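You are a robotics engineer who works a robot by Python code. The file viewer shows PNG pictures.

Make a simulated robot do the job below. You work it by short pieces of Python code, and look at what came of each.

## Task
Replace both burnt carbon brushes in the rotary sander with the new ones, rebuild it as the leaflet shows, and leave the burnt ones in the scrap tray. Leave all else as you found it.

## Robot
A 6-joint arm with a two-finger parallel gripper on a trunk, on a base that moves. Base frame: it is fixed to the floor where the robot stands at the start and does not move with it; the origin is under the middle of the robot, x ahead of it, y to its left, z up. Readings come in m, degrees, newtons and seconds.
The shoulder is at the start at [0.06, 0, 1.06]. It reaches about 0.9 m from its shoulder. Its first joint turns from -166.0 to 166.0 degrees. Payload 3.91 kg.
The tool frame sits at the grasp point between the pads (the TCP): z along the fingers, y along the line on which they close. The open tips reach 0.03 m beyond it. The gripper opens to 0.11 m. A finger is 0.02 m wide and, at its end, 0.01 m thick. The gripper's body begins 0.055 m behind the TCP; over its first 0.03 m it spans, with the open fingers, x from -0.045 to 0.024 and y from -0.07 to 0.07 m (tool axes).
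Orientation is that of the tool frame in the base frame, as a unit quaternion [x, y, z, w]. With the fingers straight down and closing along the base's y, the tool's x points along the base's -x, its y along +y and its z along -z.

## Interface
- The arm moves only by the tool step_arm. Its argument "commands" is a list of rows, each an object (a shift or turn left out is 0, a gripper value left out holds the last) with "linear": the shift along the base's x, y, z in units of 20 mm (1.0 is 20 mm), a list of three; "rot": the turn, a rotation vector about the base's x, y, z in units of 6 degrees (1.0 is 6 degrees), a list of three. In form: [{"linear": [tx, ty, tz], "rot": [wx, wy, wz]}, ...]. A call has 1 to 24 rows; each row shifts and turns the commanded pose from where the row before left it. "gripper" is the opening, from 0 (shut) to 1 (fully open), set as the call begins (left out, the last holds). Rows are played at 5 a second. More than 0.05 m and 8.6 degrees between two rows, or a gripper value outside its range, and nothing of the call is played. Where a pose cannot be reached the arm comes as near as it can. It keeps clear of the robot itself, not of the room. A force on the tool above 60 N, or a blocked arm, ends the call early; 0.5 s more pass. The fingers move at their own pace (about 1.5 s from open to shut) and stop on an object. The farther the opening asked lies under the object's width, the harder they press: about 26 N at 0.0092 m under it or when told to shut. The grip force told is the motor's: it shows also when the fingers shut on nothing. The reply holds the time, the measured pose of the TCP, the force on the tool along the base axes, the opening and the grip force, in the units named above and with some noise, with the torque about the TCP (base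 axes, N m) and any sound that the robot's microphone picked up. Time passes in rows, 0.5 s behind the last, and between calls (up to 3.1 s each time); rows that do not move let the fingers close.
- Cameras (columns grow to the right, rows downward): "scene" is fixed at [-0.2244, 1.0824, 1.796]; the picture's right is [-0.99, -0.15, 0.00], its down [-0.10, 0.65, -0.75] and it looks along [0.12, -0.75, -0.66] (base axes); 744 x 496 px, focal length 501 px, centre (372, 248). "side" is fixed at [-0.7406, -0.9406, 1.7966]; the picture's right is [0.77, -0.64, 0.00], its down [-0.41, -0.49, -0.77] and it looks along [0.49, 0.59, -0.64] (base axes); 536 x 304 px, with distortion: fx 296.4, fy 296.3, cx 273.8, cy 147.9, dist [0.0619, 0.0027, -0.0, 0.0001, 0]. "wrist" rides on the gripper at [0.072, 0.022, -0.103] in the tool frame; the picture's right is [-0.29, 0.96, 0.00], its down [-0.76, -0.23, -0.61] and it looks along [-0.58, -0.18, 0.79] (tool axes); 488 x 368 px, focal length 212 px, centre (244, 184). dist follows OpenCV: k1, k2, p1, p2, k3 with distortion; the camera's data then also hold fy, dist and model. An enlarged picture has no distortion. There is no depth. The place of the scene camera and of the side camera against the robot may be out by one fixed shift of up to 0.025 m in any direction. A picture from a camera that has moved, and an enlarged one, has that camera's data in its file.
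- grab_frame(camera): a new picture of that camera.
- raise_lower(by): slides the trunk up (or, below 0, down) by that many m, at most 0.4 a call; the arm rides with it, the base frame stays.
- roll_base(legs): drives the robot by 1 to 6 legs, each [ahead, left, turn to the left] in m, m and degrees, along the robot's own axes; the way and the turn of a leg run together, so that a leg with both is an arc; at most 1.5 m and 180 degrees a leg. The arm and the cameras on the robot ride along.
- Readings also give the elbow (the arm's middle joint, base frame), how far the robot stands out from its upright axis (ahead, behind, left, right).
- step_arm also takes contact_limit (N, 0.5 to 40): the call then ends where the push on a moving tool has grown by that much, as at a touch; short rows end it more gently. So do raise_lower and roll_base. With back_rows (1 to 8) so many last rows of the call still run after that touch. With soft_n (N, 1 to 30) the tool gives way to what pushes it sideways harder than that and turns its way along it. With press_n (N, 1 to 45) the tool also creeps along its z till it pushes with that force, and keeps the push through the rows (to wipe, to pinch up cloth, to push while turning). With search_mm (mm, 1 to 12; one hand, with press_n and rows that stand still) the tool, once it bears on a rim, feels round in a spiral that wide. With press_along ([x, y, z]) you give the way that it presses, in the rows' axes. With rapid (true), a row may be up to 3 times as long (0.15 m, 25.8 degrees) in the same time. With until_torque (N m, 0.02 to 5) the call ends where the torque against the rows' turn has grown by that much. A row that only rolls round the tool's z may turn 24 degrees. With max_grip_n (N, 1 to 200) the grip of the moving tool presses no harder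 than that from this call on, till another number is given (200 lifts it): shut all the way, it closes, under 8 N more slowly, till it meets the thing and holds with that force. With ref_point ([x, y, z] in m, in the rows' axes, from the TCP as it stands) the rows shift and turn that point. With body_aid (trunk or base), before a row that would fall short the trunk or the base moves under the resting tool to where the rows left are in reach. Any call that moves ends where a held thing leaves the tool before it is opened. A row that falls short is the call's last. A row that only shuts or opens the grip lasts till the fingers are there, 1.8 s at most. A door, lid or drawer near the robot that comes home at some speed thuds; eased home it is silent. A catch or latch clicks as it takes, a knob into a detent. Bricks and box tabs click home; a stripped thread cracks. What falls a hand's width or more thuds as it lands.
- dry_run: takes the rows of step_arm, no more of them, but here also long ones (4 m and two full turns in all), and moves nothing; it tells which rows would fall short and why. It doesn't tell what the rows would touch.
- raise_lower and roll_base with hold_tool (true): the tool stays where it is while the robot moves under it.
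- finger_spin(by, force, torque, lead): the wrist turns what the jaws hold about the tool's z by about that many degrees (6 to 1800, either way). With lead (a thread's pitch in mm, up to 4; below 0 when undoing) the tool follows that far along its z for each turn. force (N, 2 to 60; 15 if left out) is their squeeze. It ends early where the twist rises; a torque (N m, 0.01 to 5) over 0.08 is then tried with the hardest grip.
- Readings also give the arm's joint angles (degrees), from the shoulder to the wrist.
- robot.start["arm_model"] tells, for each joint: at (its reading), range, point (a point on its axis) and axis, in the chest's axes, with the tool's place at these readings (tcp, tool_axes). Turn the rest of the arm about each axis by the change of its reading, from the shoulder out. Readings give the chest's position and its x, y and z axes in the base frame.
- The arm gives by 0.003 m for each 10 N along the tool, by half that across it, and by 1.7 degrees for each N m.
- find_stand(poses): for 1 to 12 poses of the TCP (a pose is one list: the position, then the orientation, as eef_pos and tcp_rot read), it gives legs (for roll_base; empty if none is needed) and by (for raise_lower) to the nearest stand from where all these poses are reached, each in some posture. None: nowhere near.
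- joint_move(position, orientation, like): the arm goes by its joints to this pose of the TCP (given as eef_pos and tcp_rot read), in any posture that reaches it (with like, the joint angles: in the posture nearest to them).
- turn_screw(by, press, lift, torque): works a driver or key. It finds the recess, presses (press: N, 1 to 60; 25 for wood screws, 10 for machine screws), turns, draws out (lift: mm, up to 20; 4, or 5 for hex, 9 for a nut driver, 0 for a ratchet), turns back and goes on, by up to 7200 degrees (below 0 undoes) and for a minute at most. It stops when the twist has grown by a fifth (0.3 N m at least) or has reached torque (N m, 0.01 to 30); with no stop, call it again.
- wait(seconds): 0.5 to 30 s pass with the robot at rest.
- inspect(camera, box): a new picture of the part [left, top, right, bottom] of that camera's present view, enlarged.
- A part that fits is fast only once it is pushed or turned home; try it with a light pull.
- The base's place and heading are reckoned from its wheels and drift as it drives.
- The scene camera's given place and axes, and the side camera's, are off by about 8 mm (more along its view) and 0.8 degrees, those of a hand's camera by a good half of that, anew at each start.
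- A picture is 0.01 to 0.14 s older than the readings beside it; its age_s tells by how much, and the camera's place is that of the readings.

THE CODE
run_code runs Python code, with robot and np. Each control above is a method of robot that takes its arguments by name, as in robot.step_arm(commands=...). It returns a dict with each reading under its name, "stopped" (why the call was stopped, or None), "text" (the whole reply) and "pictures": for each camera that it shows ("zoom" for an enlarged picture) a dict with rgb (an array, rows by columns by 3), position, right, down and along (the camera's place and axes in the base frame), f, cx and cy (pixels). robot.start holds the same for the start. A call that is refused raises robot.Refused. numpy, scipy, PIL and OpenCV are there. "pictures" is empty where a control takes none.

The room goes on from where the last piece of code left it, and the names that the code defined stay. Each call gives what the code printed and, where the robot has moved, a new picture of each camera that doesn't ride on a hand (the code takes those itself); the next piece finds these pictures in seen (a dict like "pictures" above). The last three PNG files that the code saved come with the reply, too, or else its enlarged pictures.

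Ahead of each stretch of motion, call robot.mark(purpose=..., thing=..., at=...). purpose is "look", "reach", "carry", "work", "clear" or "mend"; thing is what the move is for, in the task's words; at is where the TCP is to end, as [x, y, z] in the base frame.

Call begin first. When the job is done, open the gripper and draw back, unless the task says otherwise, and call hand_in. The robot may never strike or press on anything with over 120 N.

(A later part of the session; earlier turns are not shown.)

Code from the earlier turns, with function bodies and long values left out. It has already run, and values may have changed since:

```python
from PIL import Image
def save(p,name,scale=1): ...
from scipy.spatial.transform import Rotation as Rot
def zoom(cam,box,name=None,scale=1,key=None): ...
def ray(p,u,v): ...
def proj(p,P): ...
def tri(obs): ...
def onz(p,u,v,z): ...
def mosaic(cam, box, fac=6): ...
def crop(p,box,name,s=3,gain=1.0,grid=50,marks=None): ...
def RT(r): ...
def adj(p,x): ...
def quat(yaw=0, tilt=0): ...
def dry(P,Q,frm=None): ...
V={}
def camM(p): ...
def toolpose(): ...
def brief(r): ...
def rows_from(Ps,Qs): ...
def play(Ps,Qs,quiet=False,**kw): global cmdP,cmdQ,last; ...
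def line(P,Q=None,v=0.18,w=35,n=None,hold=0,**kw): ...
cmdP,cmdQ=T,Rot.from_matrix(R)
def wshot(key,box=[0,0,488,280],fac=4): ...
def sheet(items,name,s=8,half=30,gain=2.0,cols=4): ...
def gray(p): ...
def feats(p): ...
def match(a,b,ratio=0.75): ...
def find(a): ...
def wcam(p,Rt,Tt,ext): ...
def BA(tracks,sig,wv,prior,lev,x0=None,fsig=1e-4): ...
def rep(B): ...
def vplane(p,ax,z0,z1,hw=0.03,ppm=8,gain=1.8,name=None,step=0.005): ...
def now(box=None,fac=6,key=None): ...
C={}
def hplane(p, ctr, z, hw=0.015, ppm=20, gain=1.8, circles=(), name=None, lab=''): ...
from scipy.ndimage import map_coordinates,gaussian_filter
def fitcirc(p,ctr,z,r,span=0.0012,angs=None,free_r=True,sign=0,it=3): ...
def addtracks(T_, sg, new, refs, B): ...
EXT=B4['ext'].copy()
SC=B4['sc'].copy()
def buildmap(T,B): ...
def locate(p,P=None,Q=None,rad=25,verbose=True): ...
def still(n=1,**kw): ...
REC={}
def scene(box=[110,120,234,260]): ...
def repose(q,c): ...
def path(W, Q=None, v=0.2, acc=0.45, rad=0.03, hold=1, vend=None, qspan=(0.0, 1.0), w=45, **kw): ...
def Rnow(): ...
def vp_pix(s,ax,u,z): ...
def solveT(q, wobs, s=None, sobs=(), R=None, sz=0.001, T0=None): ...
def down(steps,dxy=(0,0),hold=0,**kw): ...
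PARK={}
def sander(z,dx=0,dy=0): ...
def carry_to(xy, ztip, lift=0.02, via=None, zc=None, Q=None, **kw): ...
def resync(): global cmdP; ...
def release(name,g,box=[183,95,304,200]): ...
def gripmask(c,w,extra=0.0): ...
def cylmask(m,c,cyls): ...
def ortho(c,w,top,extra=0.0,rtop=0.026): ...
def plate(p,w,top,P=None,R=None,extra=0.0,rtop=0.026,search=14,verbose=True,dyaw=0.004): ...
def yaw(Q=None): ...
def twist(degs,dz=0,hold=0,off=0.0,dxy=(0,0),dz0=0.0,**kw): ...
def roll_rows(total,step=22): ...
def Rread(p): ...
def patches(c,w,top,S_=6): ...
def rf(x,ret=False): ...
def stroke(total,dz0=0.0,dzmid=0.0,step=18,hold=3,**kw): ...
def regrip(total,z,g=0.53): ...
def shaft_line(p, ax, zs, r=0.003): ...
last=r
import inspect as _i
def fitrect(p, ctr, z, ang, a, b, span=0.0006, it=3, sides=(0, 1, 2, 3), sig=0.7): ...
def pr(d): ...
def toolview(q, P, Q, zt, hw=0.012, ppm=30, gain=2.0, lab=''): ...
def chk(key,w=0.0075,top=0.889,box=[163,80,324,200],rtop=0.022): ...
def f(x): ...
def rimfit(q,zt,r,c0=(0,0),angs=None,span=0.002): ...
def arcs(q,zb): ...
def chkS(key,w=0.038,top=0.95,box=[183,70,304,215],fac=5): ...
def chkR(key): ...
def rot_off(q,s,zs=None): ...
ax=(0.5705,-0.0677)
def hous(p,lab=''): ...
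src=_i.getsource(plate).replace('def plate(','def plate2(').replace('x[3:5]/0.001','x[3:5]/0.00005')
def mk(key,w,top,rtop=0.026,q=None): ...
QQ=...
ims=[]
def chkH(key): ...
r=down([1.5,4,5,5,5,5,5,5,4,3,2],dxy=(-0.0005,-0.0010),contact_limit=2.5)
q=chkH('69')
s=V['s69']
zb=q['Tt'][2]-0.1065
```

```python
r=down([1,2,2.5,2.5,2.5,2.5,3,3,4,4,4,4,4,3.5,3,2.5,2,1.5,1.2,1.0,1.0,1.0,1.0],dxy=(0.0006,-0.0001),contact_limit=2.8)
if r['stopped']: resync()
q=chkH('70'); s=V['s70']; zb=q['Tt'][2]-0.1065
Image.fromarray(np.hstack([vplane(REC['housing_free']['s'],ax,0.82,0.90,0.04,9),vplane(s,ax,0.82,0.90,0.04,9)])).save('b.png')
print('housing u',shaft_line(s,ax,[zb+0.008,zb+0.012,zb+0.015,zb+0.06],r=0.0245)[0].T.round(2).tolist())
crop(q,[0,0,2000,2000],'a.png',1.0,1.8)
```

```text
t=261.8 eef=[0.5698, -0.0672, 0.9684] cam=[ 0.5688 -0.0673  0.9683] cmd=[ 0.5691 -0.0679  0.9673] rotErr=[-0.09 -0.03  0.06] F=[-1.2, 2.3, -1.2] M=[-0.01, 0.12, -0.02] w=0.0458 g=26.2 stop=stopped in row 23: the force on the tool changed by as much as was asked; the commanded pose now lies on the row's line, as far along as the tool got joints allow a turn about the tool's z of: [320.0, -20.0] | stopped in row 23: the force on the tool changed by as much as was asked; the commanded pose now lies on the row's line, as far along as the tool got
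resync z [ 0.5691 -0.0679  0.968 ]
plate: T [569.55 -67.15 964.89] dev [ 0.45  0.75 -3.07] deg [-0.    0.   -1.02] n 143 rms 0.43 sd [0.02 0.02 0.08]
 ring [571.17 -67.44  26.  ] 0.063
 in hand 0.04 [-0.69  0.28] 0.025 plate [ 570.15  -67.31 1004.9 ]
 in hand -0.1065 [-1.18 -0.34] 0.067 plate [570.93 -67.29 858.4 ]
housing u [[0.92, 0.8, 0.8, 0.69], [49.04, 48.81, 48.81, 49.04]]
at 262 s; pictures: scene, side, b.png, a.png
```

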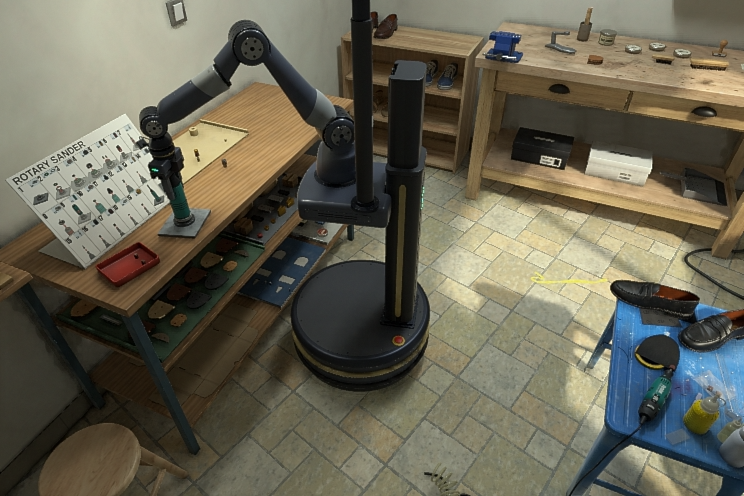

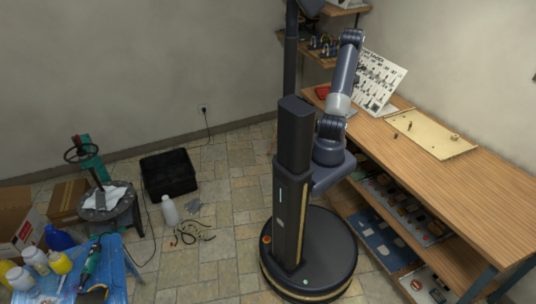

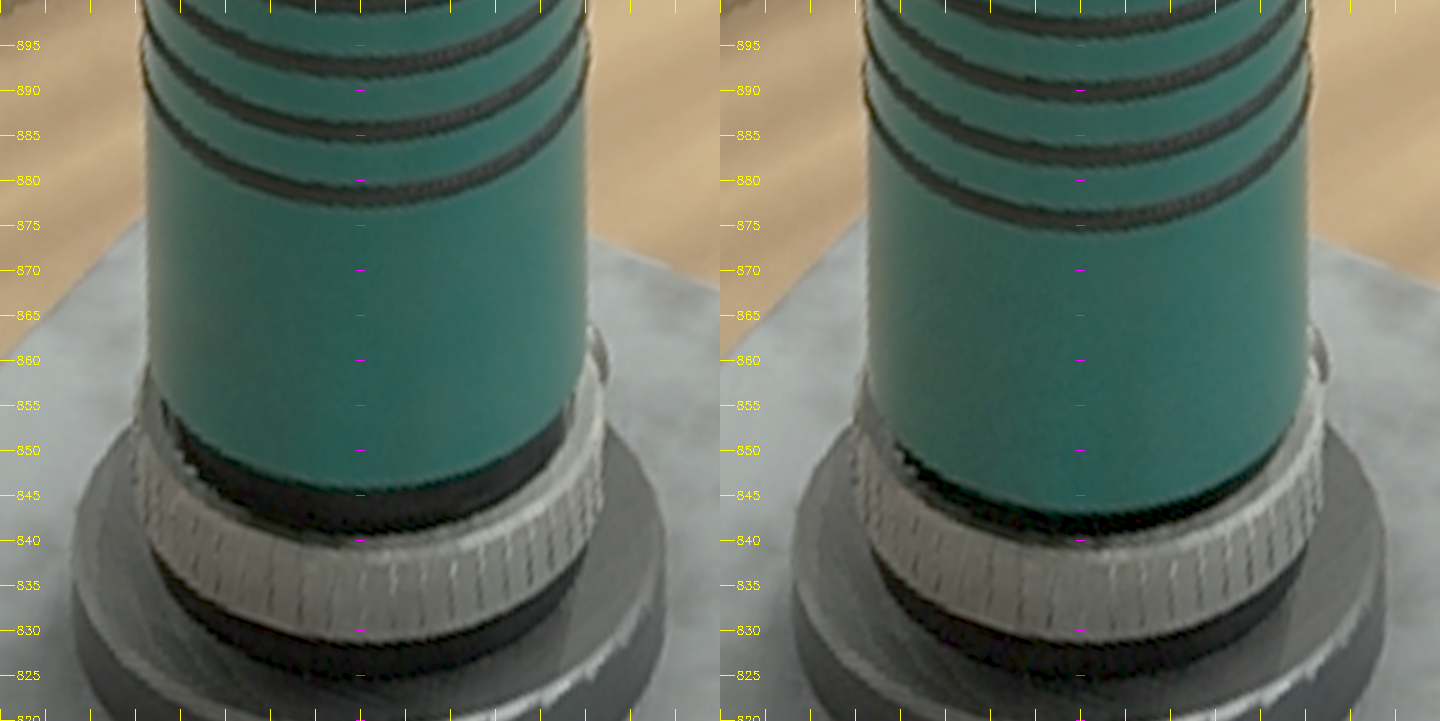

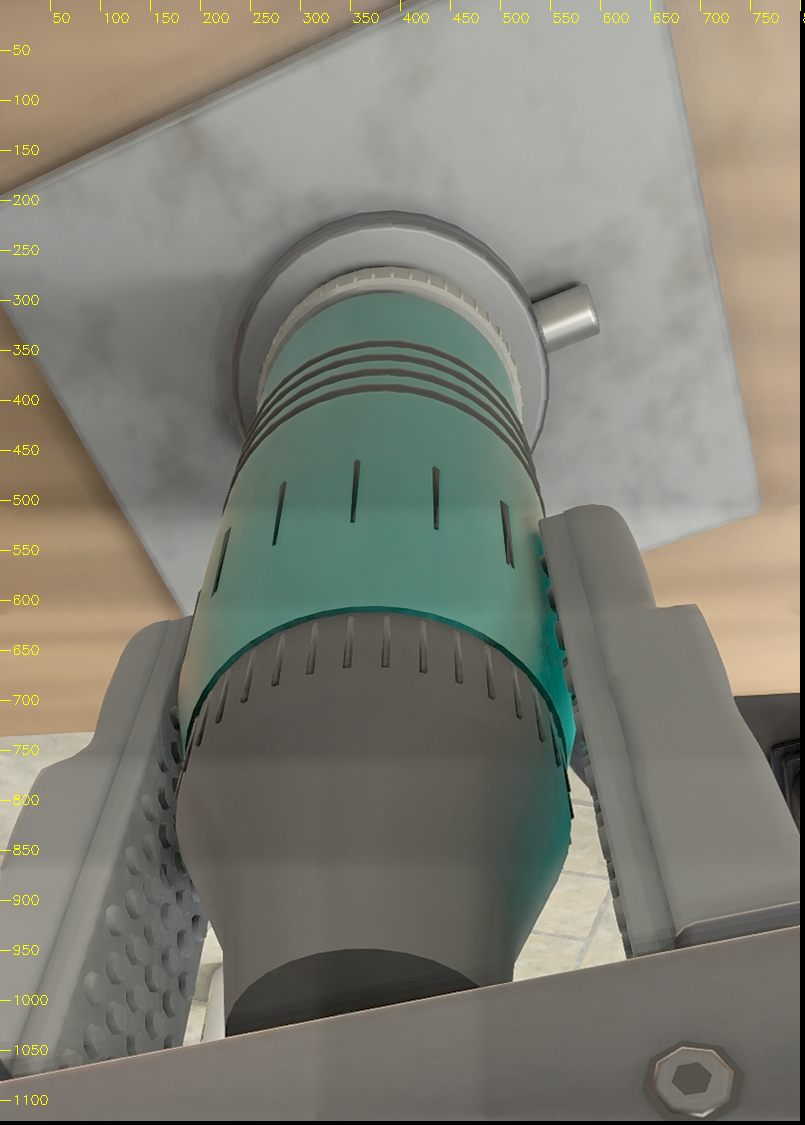

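```python
robot.mark(purpose='work',thing='housing',at=[0.5700,-0.0675,0.9648])
degs=[-3,-6]+[-8.4]*20+[-6,-3]
tot=sum(degs); print(tot)
r=twist(degs,dz=tot/360*0.002,dz0=-0.0007,off=-0.0009,dxy=(-0.0002,0.0003),until_torque=0.3)
print(r['text'])
s=scene([160,185,210,235]); V['s71']=s
Image.fromarray(np.hstack([vplane(V['s70'],ax,0.82,0.90,0.04,9),vplane(s,ax,0.82,0.90,0.04,9)])).save('b.png')
```

```text
-186.0
t=266.9 eef=[0.5718, -0.0686, 0.9683] cam=[ 0.5703 -0.0692  0.967 ] cmd=[ 0.5707 -0.0678  0.9662] rotErr=[ 0.09  0.05 -0.31] F=[-0.2, 3.2, -0.7] M=[-0.06, 0.01, 0.04] w=0.0458 g=26.1 stop=None joints allow a turn about the tool's z of: [130.0, -210.0]
time: 266.9
eef_pos: [0.5718, -0.0686, 0.9683]
tcp_rot: [0.073, 0.997, 0.002, -0.001]
ft_force: [-0.2, 3.2, -0.7]
ft_torque: [-0.06, 0.01, 0.04]
width: 0.0458
grasp_force: 26.1
joint angles: [-30.7, 42.7, 0.0, 73.3, 0.3, 63.9, 37.9]
elbow: [0.3179, -0.2148, 1.3464]
joints allow a turn about the tool's z of: [130.0, -210.0]
trunk travel left (down, up): [-0.5, 0.09]
robot x, y, heading: [0.0633, -0.3259, -1.0]
stands out: [0.557, 0.296, 0.324, 0.296]
chest position: [0.0645, -0.3226, 1.0609]
chest axes: [[0.9999, -0.0169, -0.0008], [0.0169, 0.9999, -0.0015], [0.0008, 0.0015, 1.0]]
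at 267 s; pictures: scene, side, b.png
```

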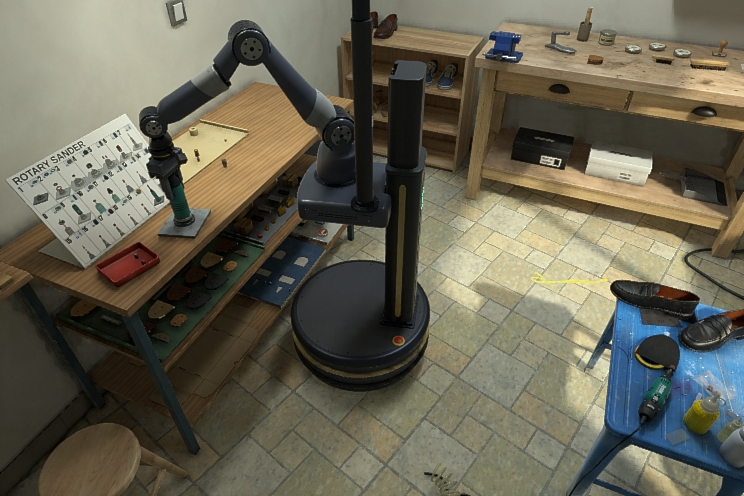

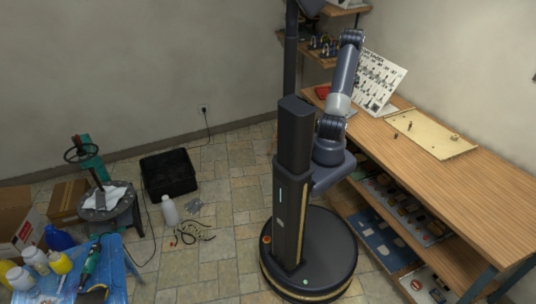

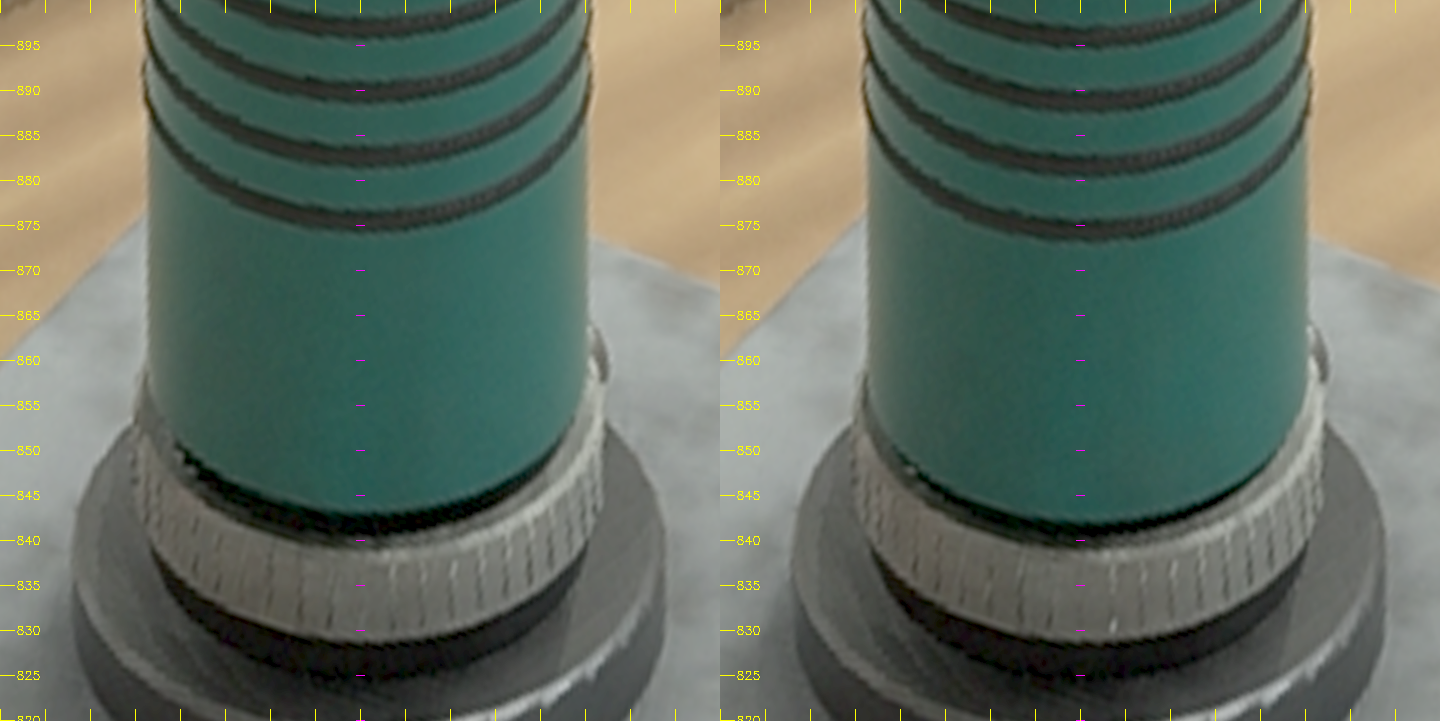

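```python
degs=[-3,-6]+[-8.4]*12+[-7,-4,-1.2]
tot=sum(degs); print(tot,yaw()+tot)
r=twist(degs,dz=tot/360*0.002,dz0=-0.0003,off=-0.0009,dxy=(0.0,0.0004),until_torque=0.3,hold=2)
s=scene([160,185,210,235]); V['s72']=s
Image.fromarray(np.hstack([vplane(V['s71'],ax,0.82,0.90,0.04,9),vplane(s,ax,0.82,0.90,0.04,9)])).save('b.png')
```

```text
-122.0 -130.00000000000006
t=270.7 eef=[0.5698, -0.0673, 0.9658] cam=[ 0.5687 -0.0685  0.9654] cmd=[ 0.5692 -0.0679  0.9652] rotErr=[-0.08 -0.07 -0.17] F=[-0.3, -2.2, -2.9] M=[0.03, -0.04, 0.01] w=0.0458 g=26.0 stop=None mean force: [-0.64, -2.54, -3.4] | joints allow a turn about the tool's z of: [10.0, -330.0]
at 271 s; pictures: scene, side, b.png
```

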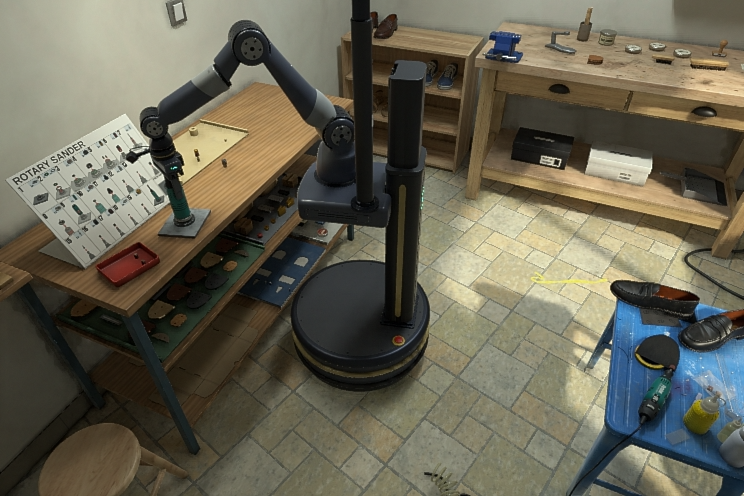

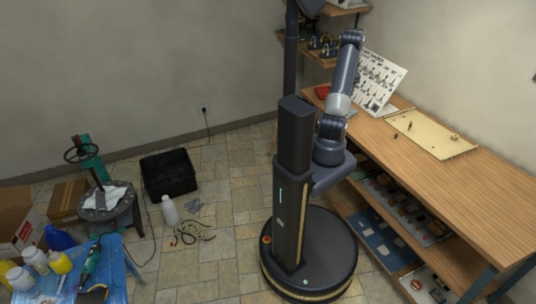

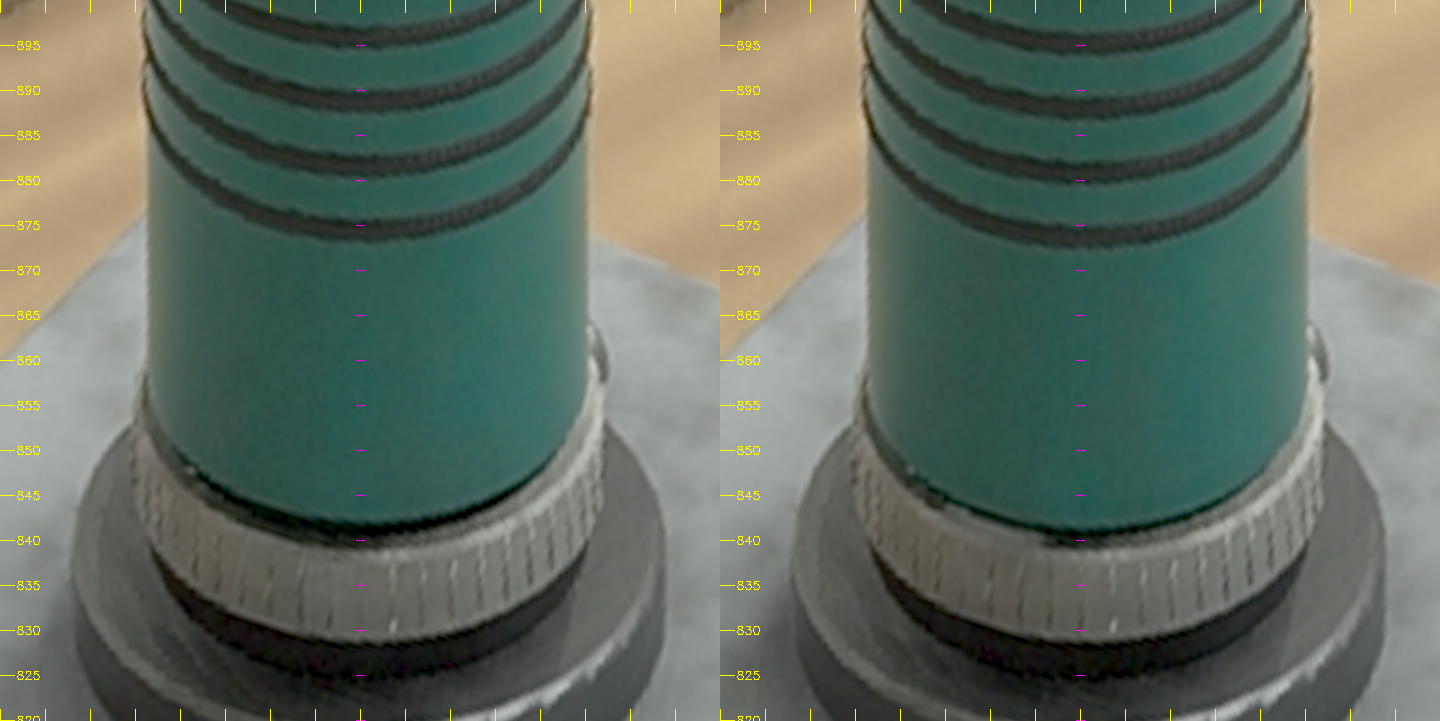

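```python
robot.mark(purpose='reach',thing='housing',at=[0.5697,-0.0675,0.9652])
P1=np.array([0.5697,-0.0675,0.9650]); a=np.cumsum(roll_rows(314))
Ps=[cmdP.copy(),P1]+[P1]*(len(a)+2); Qs=[cmdQ,cmdQ]+[Rot.from_euler('z',x,degrees=True)*cmdQ for x in a]; Qs+=[Qs[-1]]*2
print(len(Ps))
play(Ps,Qs,gripper=0.53)
q=now([163,60,324,255],5,key='q73'); Image.fromarray(hous(q,'open')).save('a.png'); print(yaw())
```

```text
21
t=275.3 eef=[0.5707, -0.0689, 0.9686] cam=[ 0.5698 -0.07    0.9663] cmd=[ 0.5697 -0.0675  0.965 ] rotErr=[-0.13  0.26  0.09] F=[0.3, -0.7, 0.4] M=[0.02, 0.01, 0.01] w=0.0587 g=0.1 stop=None mean force: [-0.28, 0.41, -0.07] | joints allow a turn about the tool's z of: [320.0, -10.0]
open 0.04 [-0.68 -0.27] 0.016
open 0.0025 [-0.92 -0.75] 0.054
open -0.1065 [-2.41 -0.86] 0.071
-176.00000000000009
at 275 s; pictures: scene, side, a.png
```

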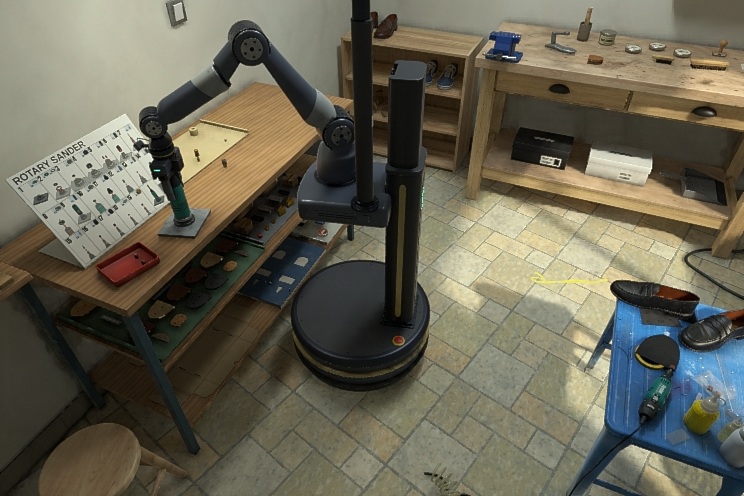

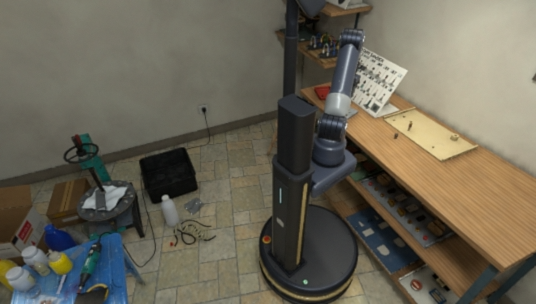

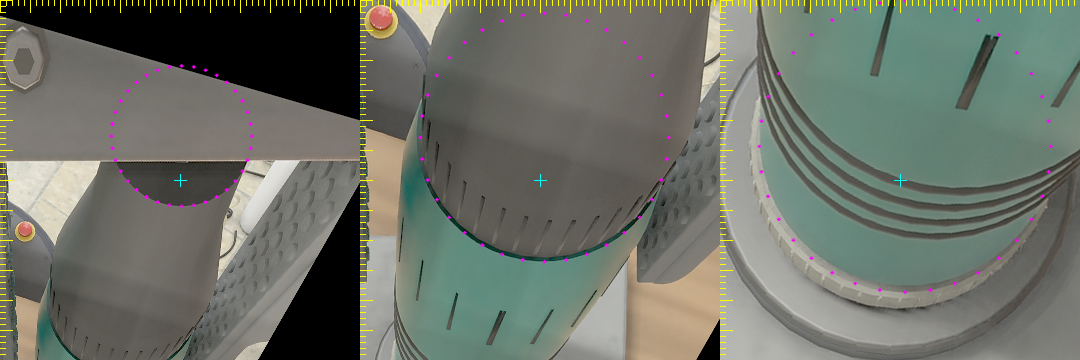

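```python
p=wshot('v73',[0,0,488,280],4)
c=plate2(p,0.058,1.0,R=Rread(p),dyaw=0.03,search=20,rtop=0.026)
q=repose(C['q73'],c)
az=np.degrees(np.arctan2(q['position'][1]+0.0673,q['position'][0]-0.5704))
rc,res=fitcirc(q,(0.5704,-0.0673),0.856,0.026,span=0.0009,angs=np.arange(az-70,az+70,2),free_r=False); print(' ring',np.round(rc*1000,2),round(res,3))
for zt_ in (1.0025,1.0035,1.0045): print(zt_,np.round(fitcirc(q,(0.5704,-0.0673),zt_,0.0117,span=0.0015,angs=np.arange(az-45,az+45,3),free_r=False)[0]*1000,2))
```

```text
plate: T [570.13 -68.1  963.94] dev [ 0.43 -0.6  -1.06] deg [-0.    0.   -1.03] n 142 rms 0.33 sd [0.02 0.02 0.07]
 ring [570.11 -67.76  26.  ] 0.097
1.0025 [569.46 -67.15  11.7 ]
1.0035 [570.49 -67.46  11.7 ]
1.0045 [571.51 -67.77  11.7 ]
at 275 s; pictures: 2355_zoom.png, 2356_zoom.png, 2357_zoom.png
```

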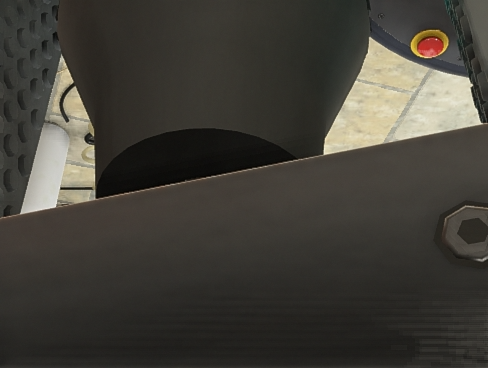

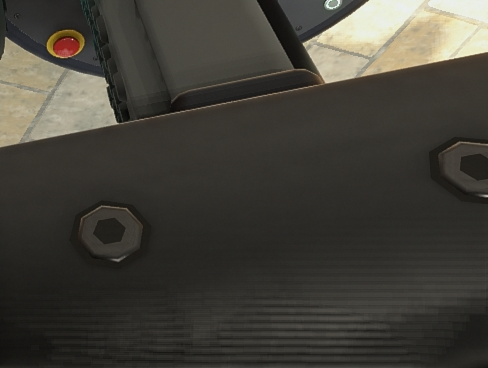

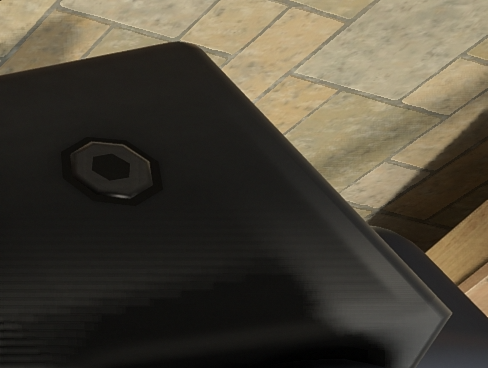

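```python
line(cmdP+[0.0003,0.0005,0],n=1,hold=3,gripper=0.0)
F=np.array(last['ft_force']); 
robot.mark(purpose='work',thing='housing',at=[float(cmdP[0]),float(cmdP[1]),0.9632])
if np.linalg.norm(F[:2])<6:
    r=stroke(-200,dz0=-0.0008,step=17,hold=0,until_torque=0.25)
    s=scene([160,185,210,235]); V['s74']=s
    Image.fromarray(np.hstack([vplane(adj(V['s3'],SC),(0.5705,-0.0668),0.82,0.90,0.04,9),vplane(s,ax,0.82,0.90,0.04,9)])).save('b.png')
```

```text
t=276.7 eef=[0.5707, -0.0676, 0.9684] cam=[ 0.5711 -0.0671  0.9678] cmd=[ 0.57  -0.067  0.965] rotErr=[-0.16 -0.    0.12] F=[0.4, 0.1, -0.8] M=[0.05, -0.03, -0.01] w=0.0457 g=25.7 stop=None mean force: [0.0, -0.16, 0.04] | joints allow a turn about the tool's z of: [320.0, -10.0]
t=280.1 eef=[0.57, -0.0673, 0.9668] cam=[ 0.5698 -0.0678  0.9672] cmd=[ 0.57   -0.067   0.9642] rotErr=[0.13 0.07 0.16] F=[-2.4, 0.0, 1.7] M=[-0.04, -0.06, -0.03] w=0.0457 g=25.9 stop=None joints allow a turn about the tool's z of: [120.0, -210.0]
at 280 s; pictures: scene, side, b.png
```

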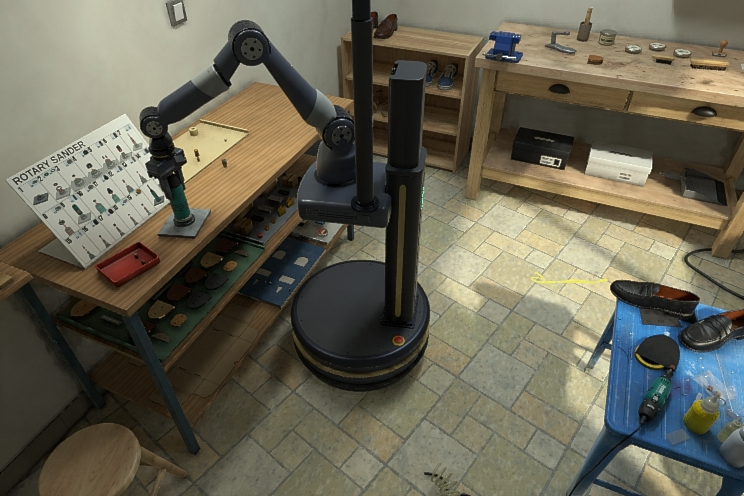

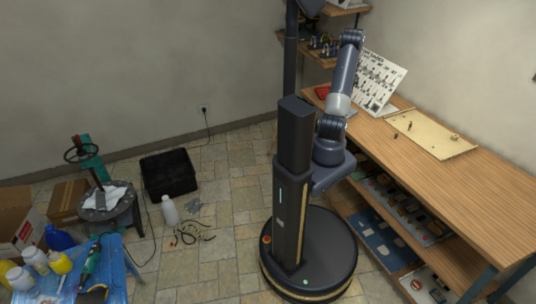

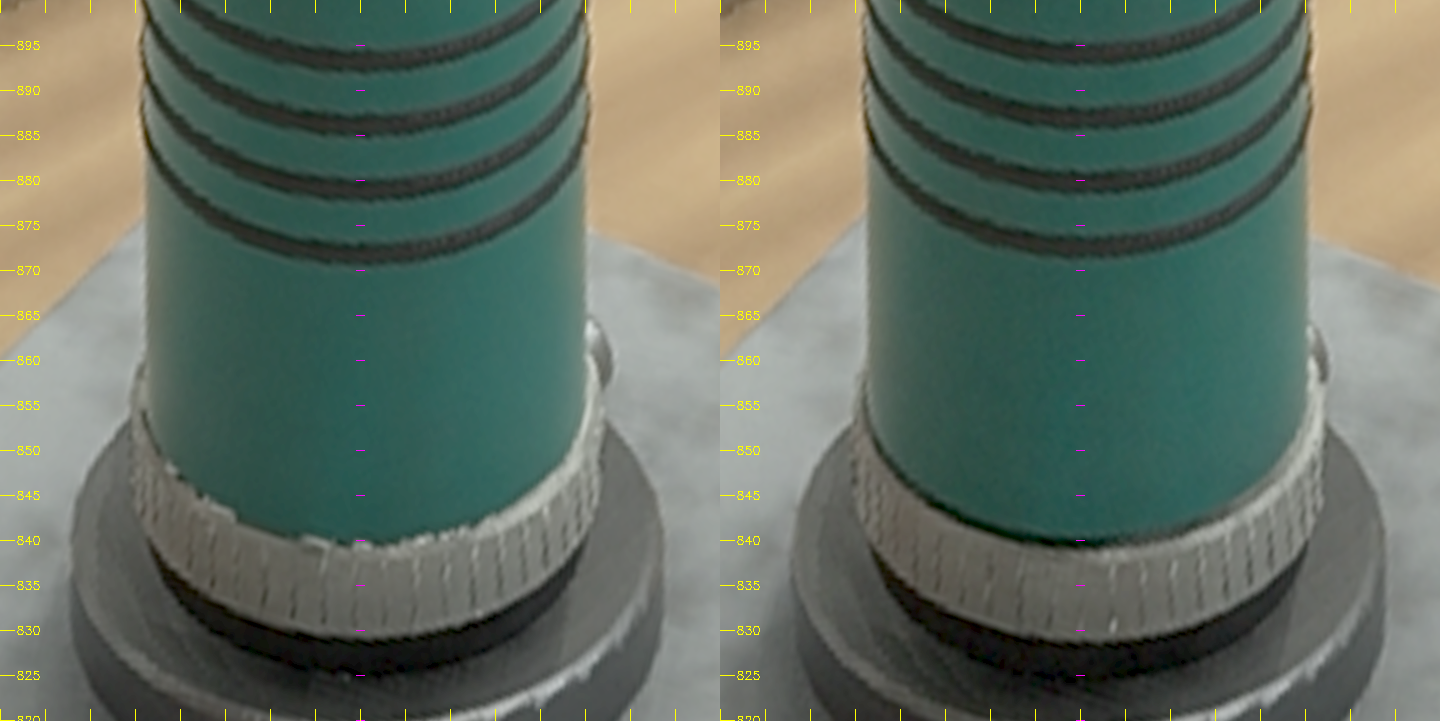

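```python
degs=[-3,-6]+[-8.0]*11+[-7,-5,-3]
tot=sum(degs); print(tot,yaw()+tot)
r=twist(degs,dz=-0.0004,dxy=(-0.0002,0.0),until_torque=0.25,hold=2)
s=scene([160,185,210,235]); V['s75']=s
Image.fromarray(np.hstack([vplane(adj(V['s3'],SC),(0.5705,-0.0668),0.82,0.90,0.04,9),vplane(s,ax,0.82,0.90,0.04,9)])).save('b.png')
```

```text
-112.0 -128.00000000000014
t=283.7 eef=[0.5721, -0.0672, 0.9658] cam=[ 0.5704 -0.0684  0.9651] cmd=[ 0.5698 -0.067   0.9638] rotErr=[-0.06 -0.06  0.09] F=[0.4, 0.5, 0.3] M=[0.12, -0.19, 0.01] w=0.0457 g=26.1 stop=None mean force: [0.31, 0.45, 0.09] | joints allow a turn about the tool's z of: [10.0, -330.0]
at 284 s; pictures: scene, side, b.png
```

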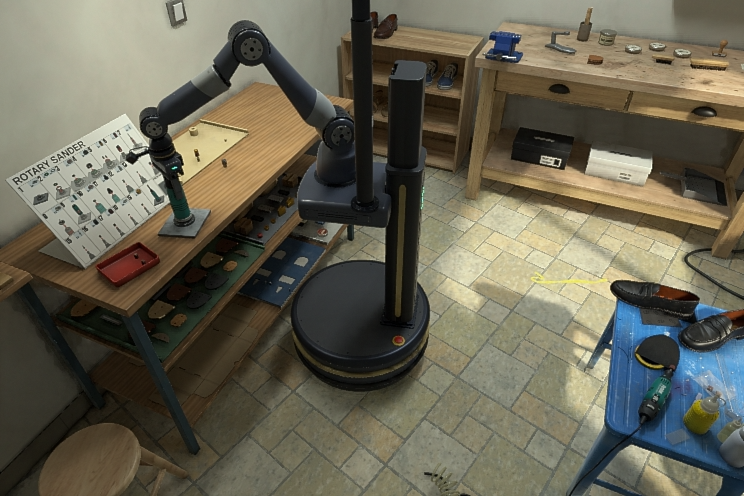

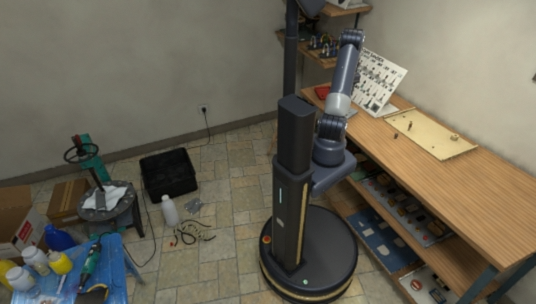

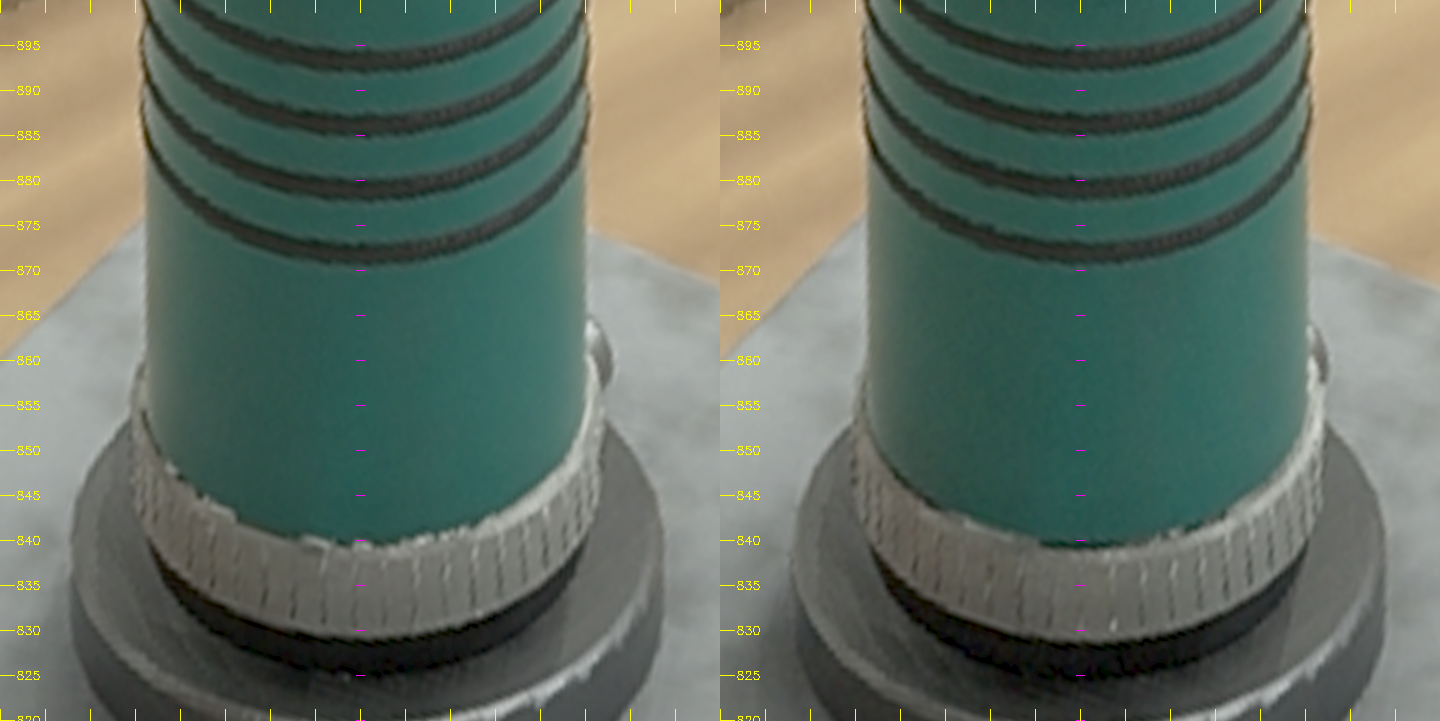

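```python
robot.mark(purpose='reach',thing='housing',at=[0.5698,-0.067,0.9638])
P1=cmdP.copy(); a=np.cumsum(roll_rows(170))
Ps=[P1,P1]+[P1]*(len(a)+2); Qs=[cmdQ,cmdQ]+[Rot.from_euler('z',x,degrees=True)*cmdQ for x in a]; Qs+=[Qs[-1]]*2
play(Ps,Qs,gripper=0.53)
q=now([163,60,324,255],5,key='q76'); Image.fromarray(hous(q,'open')).save('a.png'); print(yaw())
p=wshot('v76',[0,0,488,280],4)
c=plate2(p,0.058,1.0,R=Rread(p),dyaw=0.03,search=20,rtop=0.026)
```

```text
t=286.9 eef=[0.5701, -0.0686, 0.9672] cam=[ 0.5699 -0.0685  0.9662] cmd=[ 0.5698 -0.067   0.9638] rotErr=[-0.32 -0.03 -0.06] F=[-0.2, 0.5, 0.2] M=[-0.01, 0.02, 0.02] w=0.0587 g=0.0 stop=None mean force: [-0.02, -0.24, -0.26] | joints allow a turn about the tool's z of: [180.0, -160.0]
open 0.04 [-1.65  1.61] 0.018
open 0.0025 [-0.33  1.1 ] 0.081
open -0.1065 [-0.25  1.29] 0.034
41.99999999999987
plate: T [570.98 -67.97 964.27] dev [ 1.18 -0.97  0.47] deg [ 0.   -0.   -1.09] n 170 rms 0.43 sd [0.02 0.02 0.07]
at 287 s; pictures: scene, side, a.png
```

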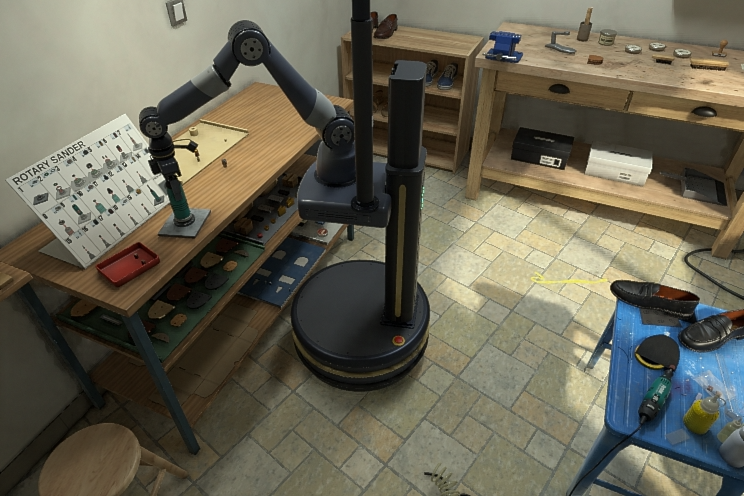

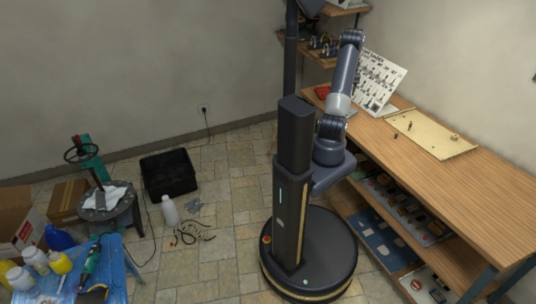

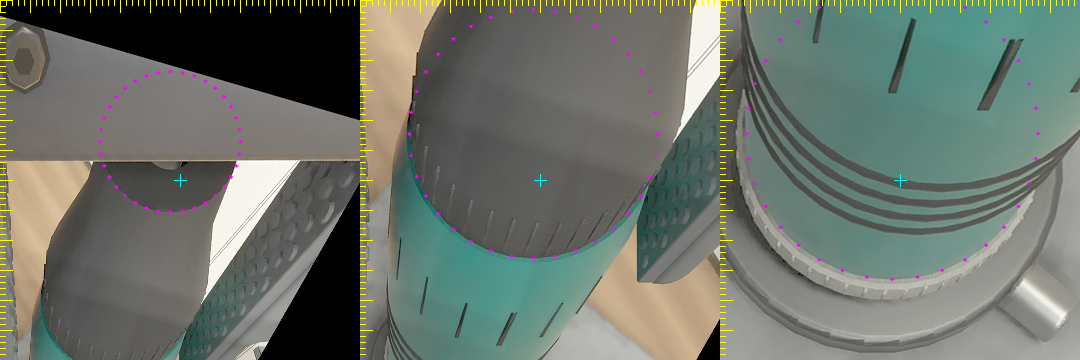

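```python
line(cmdP+[-0.0003,0.0004,0],n=1,hold=3,gripper=0.0)
robot.mark(purpose='work',thing='housing',at=[float(cmdP[0]),float(cmdP[1]),0.9635])
y0=yaw()
r=twist([-2,-3]+[-4]*21,dz=-0.0003,until_torque=0.3)
print(r['text'])
ya=yaw(Rot.from_quat(r['tcp_rot'])); print('turned',ya-y0)
s=scene([160,185,210,235]); V['s77']=s
Image.fromarray(np.hstack([vplane(V['s75'],ax,0.82,0.90,0.04,9),vplane(s,ax,0.82,0.90,0.04,9)])).save('b.png')
```

```text
t=288.3 eef=[0.5703, -0.0676, 0.9662] cam=[ 0.5708 -0.0692  0.9664] cmd=[ 0.5695 -0.0666  0.9638] rotErr=[-0.35  0.15 -0.07] F=[-3.1, 0.9, -0.2] M=[-0.06, -0.08, 0.0] w=0.0463 g=25.7 stop=None mean force: [-3.09, -0.1, -0.25] | joints allow a turn about the tool's z of: [180.0, -160.0]
t=293.3 eef=[0.5704, -0.0676, 0.9658] cam=[ 0.5694 -0.0684  0.965 ] cmd=[ 0.5695 -0.0666  0.9635] rotErr=[0.02 0.26 0.19] F=[-1.6, -2.7, -0.3] M=[0.21, -0.36, 0.05] w=0.0463 g=26.0 stop=None joints allow a turn about the tool's z of: [90.0, -250.0]
time: 293.3
eef_pos: [0.5704, -0.0676, 0.9658]
tcp_rot: [0.398, 0.917, 0.001, -0.002]
ft_force: [-1.6, -2.7, -0.3]
ft_torque: [0.21, -0.36, 0.05]
width: 0.0463
grasp_force: 26.0
joint angles: [-30.9, 43.0, 0.0, 73.2, 0.3, 63.8, 76.7]
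elbow: [0.318, -0.214, 1.3473]
joints allow a turn about the tool's z of: [90.0, -250.0]
trunk travel left (down, up): [-0.5, 0.09]
robot x, y, heading: [0.0632, -0.3259, -1.0]
stands out: [0.559, 0.296, 0.358, 0.296]
chest position: [0.0644, -0.3232, 1.0609]
chest axes: [[0.9999, -0.017, -0.0007], [0.017, 0.9999, -0.0008], [0.0008, 0.0008, 1.0]]
turned -88.92396946389613
at 293 s; pictures: scene, side, b.png
```

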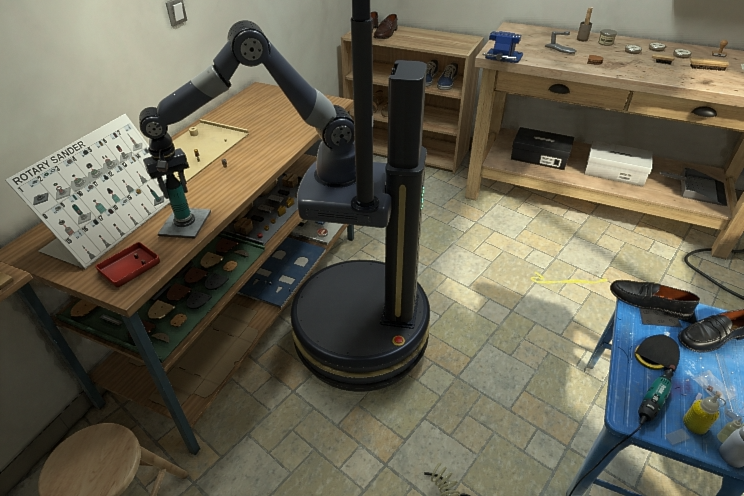

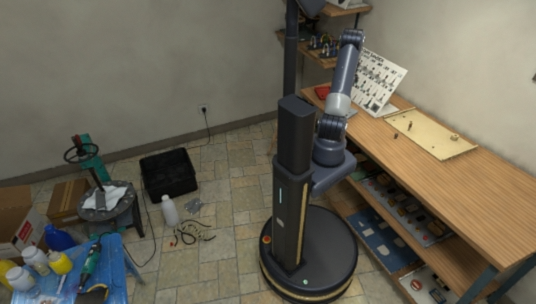

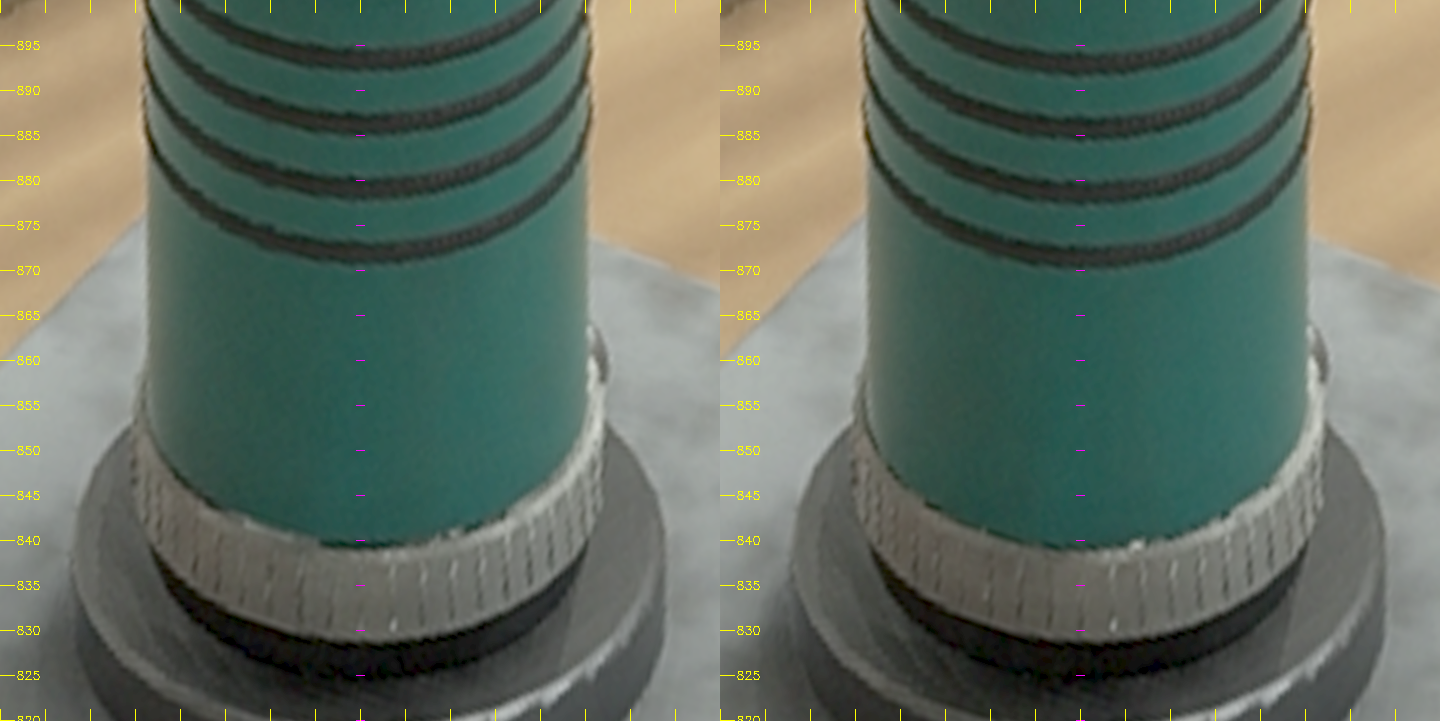

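```python
def prof(s,ax_,z0,z1,hw=0.008,u0=0.0):
    d=np.r_[np.array(ax_)-s['position'][:2],0]; d/=np.linalg.norm(d); e=np.cross(d,[0,0,1])
    zs=np.arange(z0,z1,0.00005); us=np.linspace(-hw,hw,33)+u0
    P=np.r_[ax_,0]+us[None,:,None]*e+zs[:,None,None]*np.array([0,0,1.]); uv=proj(s,P)-0.5
    g=s['rgb'].astype(float).mean(-1); return zs,map_coordinates(g,[uv[...,1],uv[...,0]],order=3).mean(1)
def zshift(s0,s1,z0,z1,ax0=ax,ax1=ax,hw=0.008):
    zs,a=prof(s0,ax0,z0,z1,hw); zb,b=prof(s1,ax1,z0-0.002,z1+0.002,hw); n=len(a)
    cc=[np.corrcoef(a,b[k:k+n])[0,1] for k in range(0,len(b)-n+1)]; k=int(np.argmax(cc)); return round((zb[k]-z0)*1000,2),round(cc[k],3)
s0=adj(V['s3'],SC)
for k in ('s70','s71','s72','s74','s75','s77'):
    print(k,'bands',zshift(s0,V[k],0.866,0.898),'ring/collar',zshift(s0,V[k],0.821,0.833))
```

```text
s70 bands (np.float64(-2.0), np.float64(0.412)) ring/collar (np.float64(0.05), np.float64(0.999))
s71 bands (np.float64(2.0), np.float64(0.355)) ring/collar (np.float64(0.1), np.float64(0.998))
s72 bands (np.float64(2.0), np.float64(0.878)) ring/collar (np.float64(0.1), np.float64(1.0))
s74 bands (np.float64(1.3), np.float64(0.998)) ring/collar (np.float64(0.1), np.float64(0.998))
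s75 bands (np.float64(0.65), np.float64(0.997)) ring/collar (np.float64(0.1), np.float64(0.999))
s77 bands (np.float64(0.15), np.float64(0.997)) ring/collar (np.float64(0.1), np.float64(0.999))
at 293 s; pictures: none, as the robot has not moved
```

```python
y0=yaw()
r=twist([-2]+[-3]*20,dz=0,dxy=(0,-0.0002),until_torque=0.27)
print(r['text'])
ya=yaw(Rot.from_quat(r['tcp_rot'])); print('turned',ya-y0)
s=scene([150,185,215,240]); V['s78']=s
print('bands',zshift(s0,s,0.866,0.898),'ring/collar',zshift(s0,s,0.821,0.833))
p=wshot('v78',[0,0,488,280],4)
c=plate2(p,0.047,1.0,P=cmdP,R=Rread(p),dyaw=0.03,search=20,rtop=0.026)
Image.fromarray(np.hstack([vplane(s0,ax,0.82,0.90,0.04,9),vplane(s,ax,0.82,0.90,0.04,9)])).save('b.png')
```

```text
t=295.0 eef=[0.5705, -0.0675, 0.9658] cam=[ 0.5702 -0.0694  0.9648] cmd=[ 0.5695 -0.0668  0.9635] rotErr=[ 0.26  0.18 46.84] F=[0.2, -0.2, -0.2] M=[0.12, -0.1, -0.28] w=0.0463 g=25.4 stop=stopped in row 7: the torque grew by the amount asked; the commanded pose is now the measured one joints allow a turn about the tool's z of: [80.0, -260.0] | stopped in row 7: the torque grew by the amount asked; the commanded pose is now the measured one
time: 295.0
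eef_pos: [0.5705, -0.0675, 0.9658]
tcp_rot: [0.516, 0.856, 0.0, -0.002]
ft_force: [0.2, -0.2, -0.2]
ft_torque: [0.12, -0.1, -0.28]
width: 0.0463
grasp_force: 25.4
joint angles: [-30.9, 42.9, 0.0, 73.3, 0.3, 63.8, 92.0]
elbow: [0.318, -0.214, 1.3473]
joints allow a turn about the tool's z of: [80.0, -260.0]
trunk travel left (down, up): [-0.5, 0.09]
robot x, y, heading: [0.0633, -0.3259, -1.0]
stands out: [0.562, 0.296, 0.363, 0.296]
chest position: [0.0645, -0.3229, 1.061]
chest axes: [[0.9999, -0.017, -0.0008], [0.0169, 0.9999, -0.0011], [0.0008, 0.0011, 1.0]]
stopped in row 7: the torque grew by the amount asked; the commanded pose is now the measured one
turned -15.163662528442394
bands (np.float64(0.1), np.float64(0.997)) ring/collar (np.float64(0.05), np.float64(1.0))
plate: T [570.45 -67.35 962.37] dev [ 0.95 -0.55 -1.13] deg [-0.    0.   -1.23] n 124 rms 0.45 sd [0.02 0.02 0.09]
at 295 s; pictures: scene, side, b.png
```

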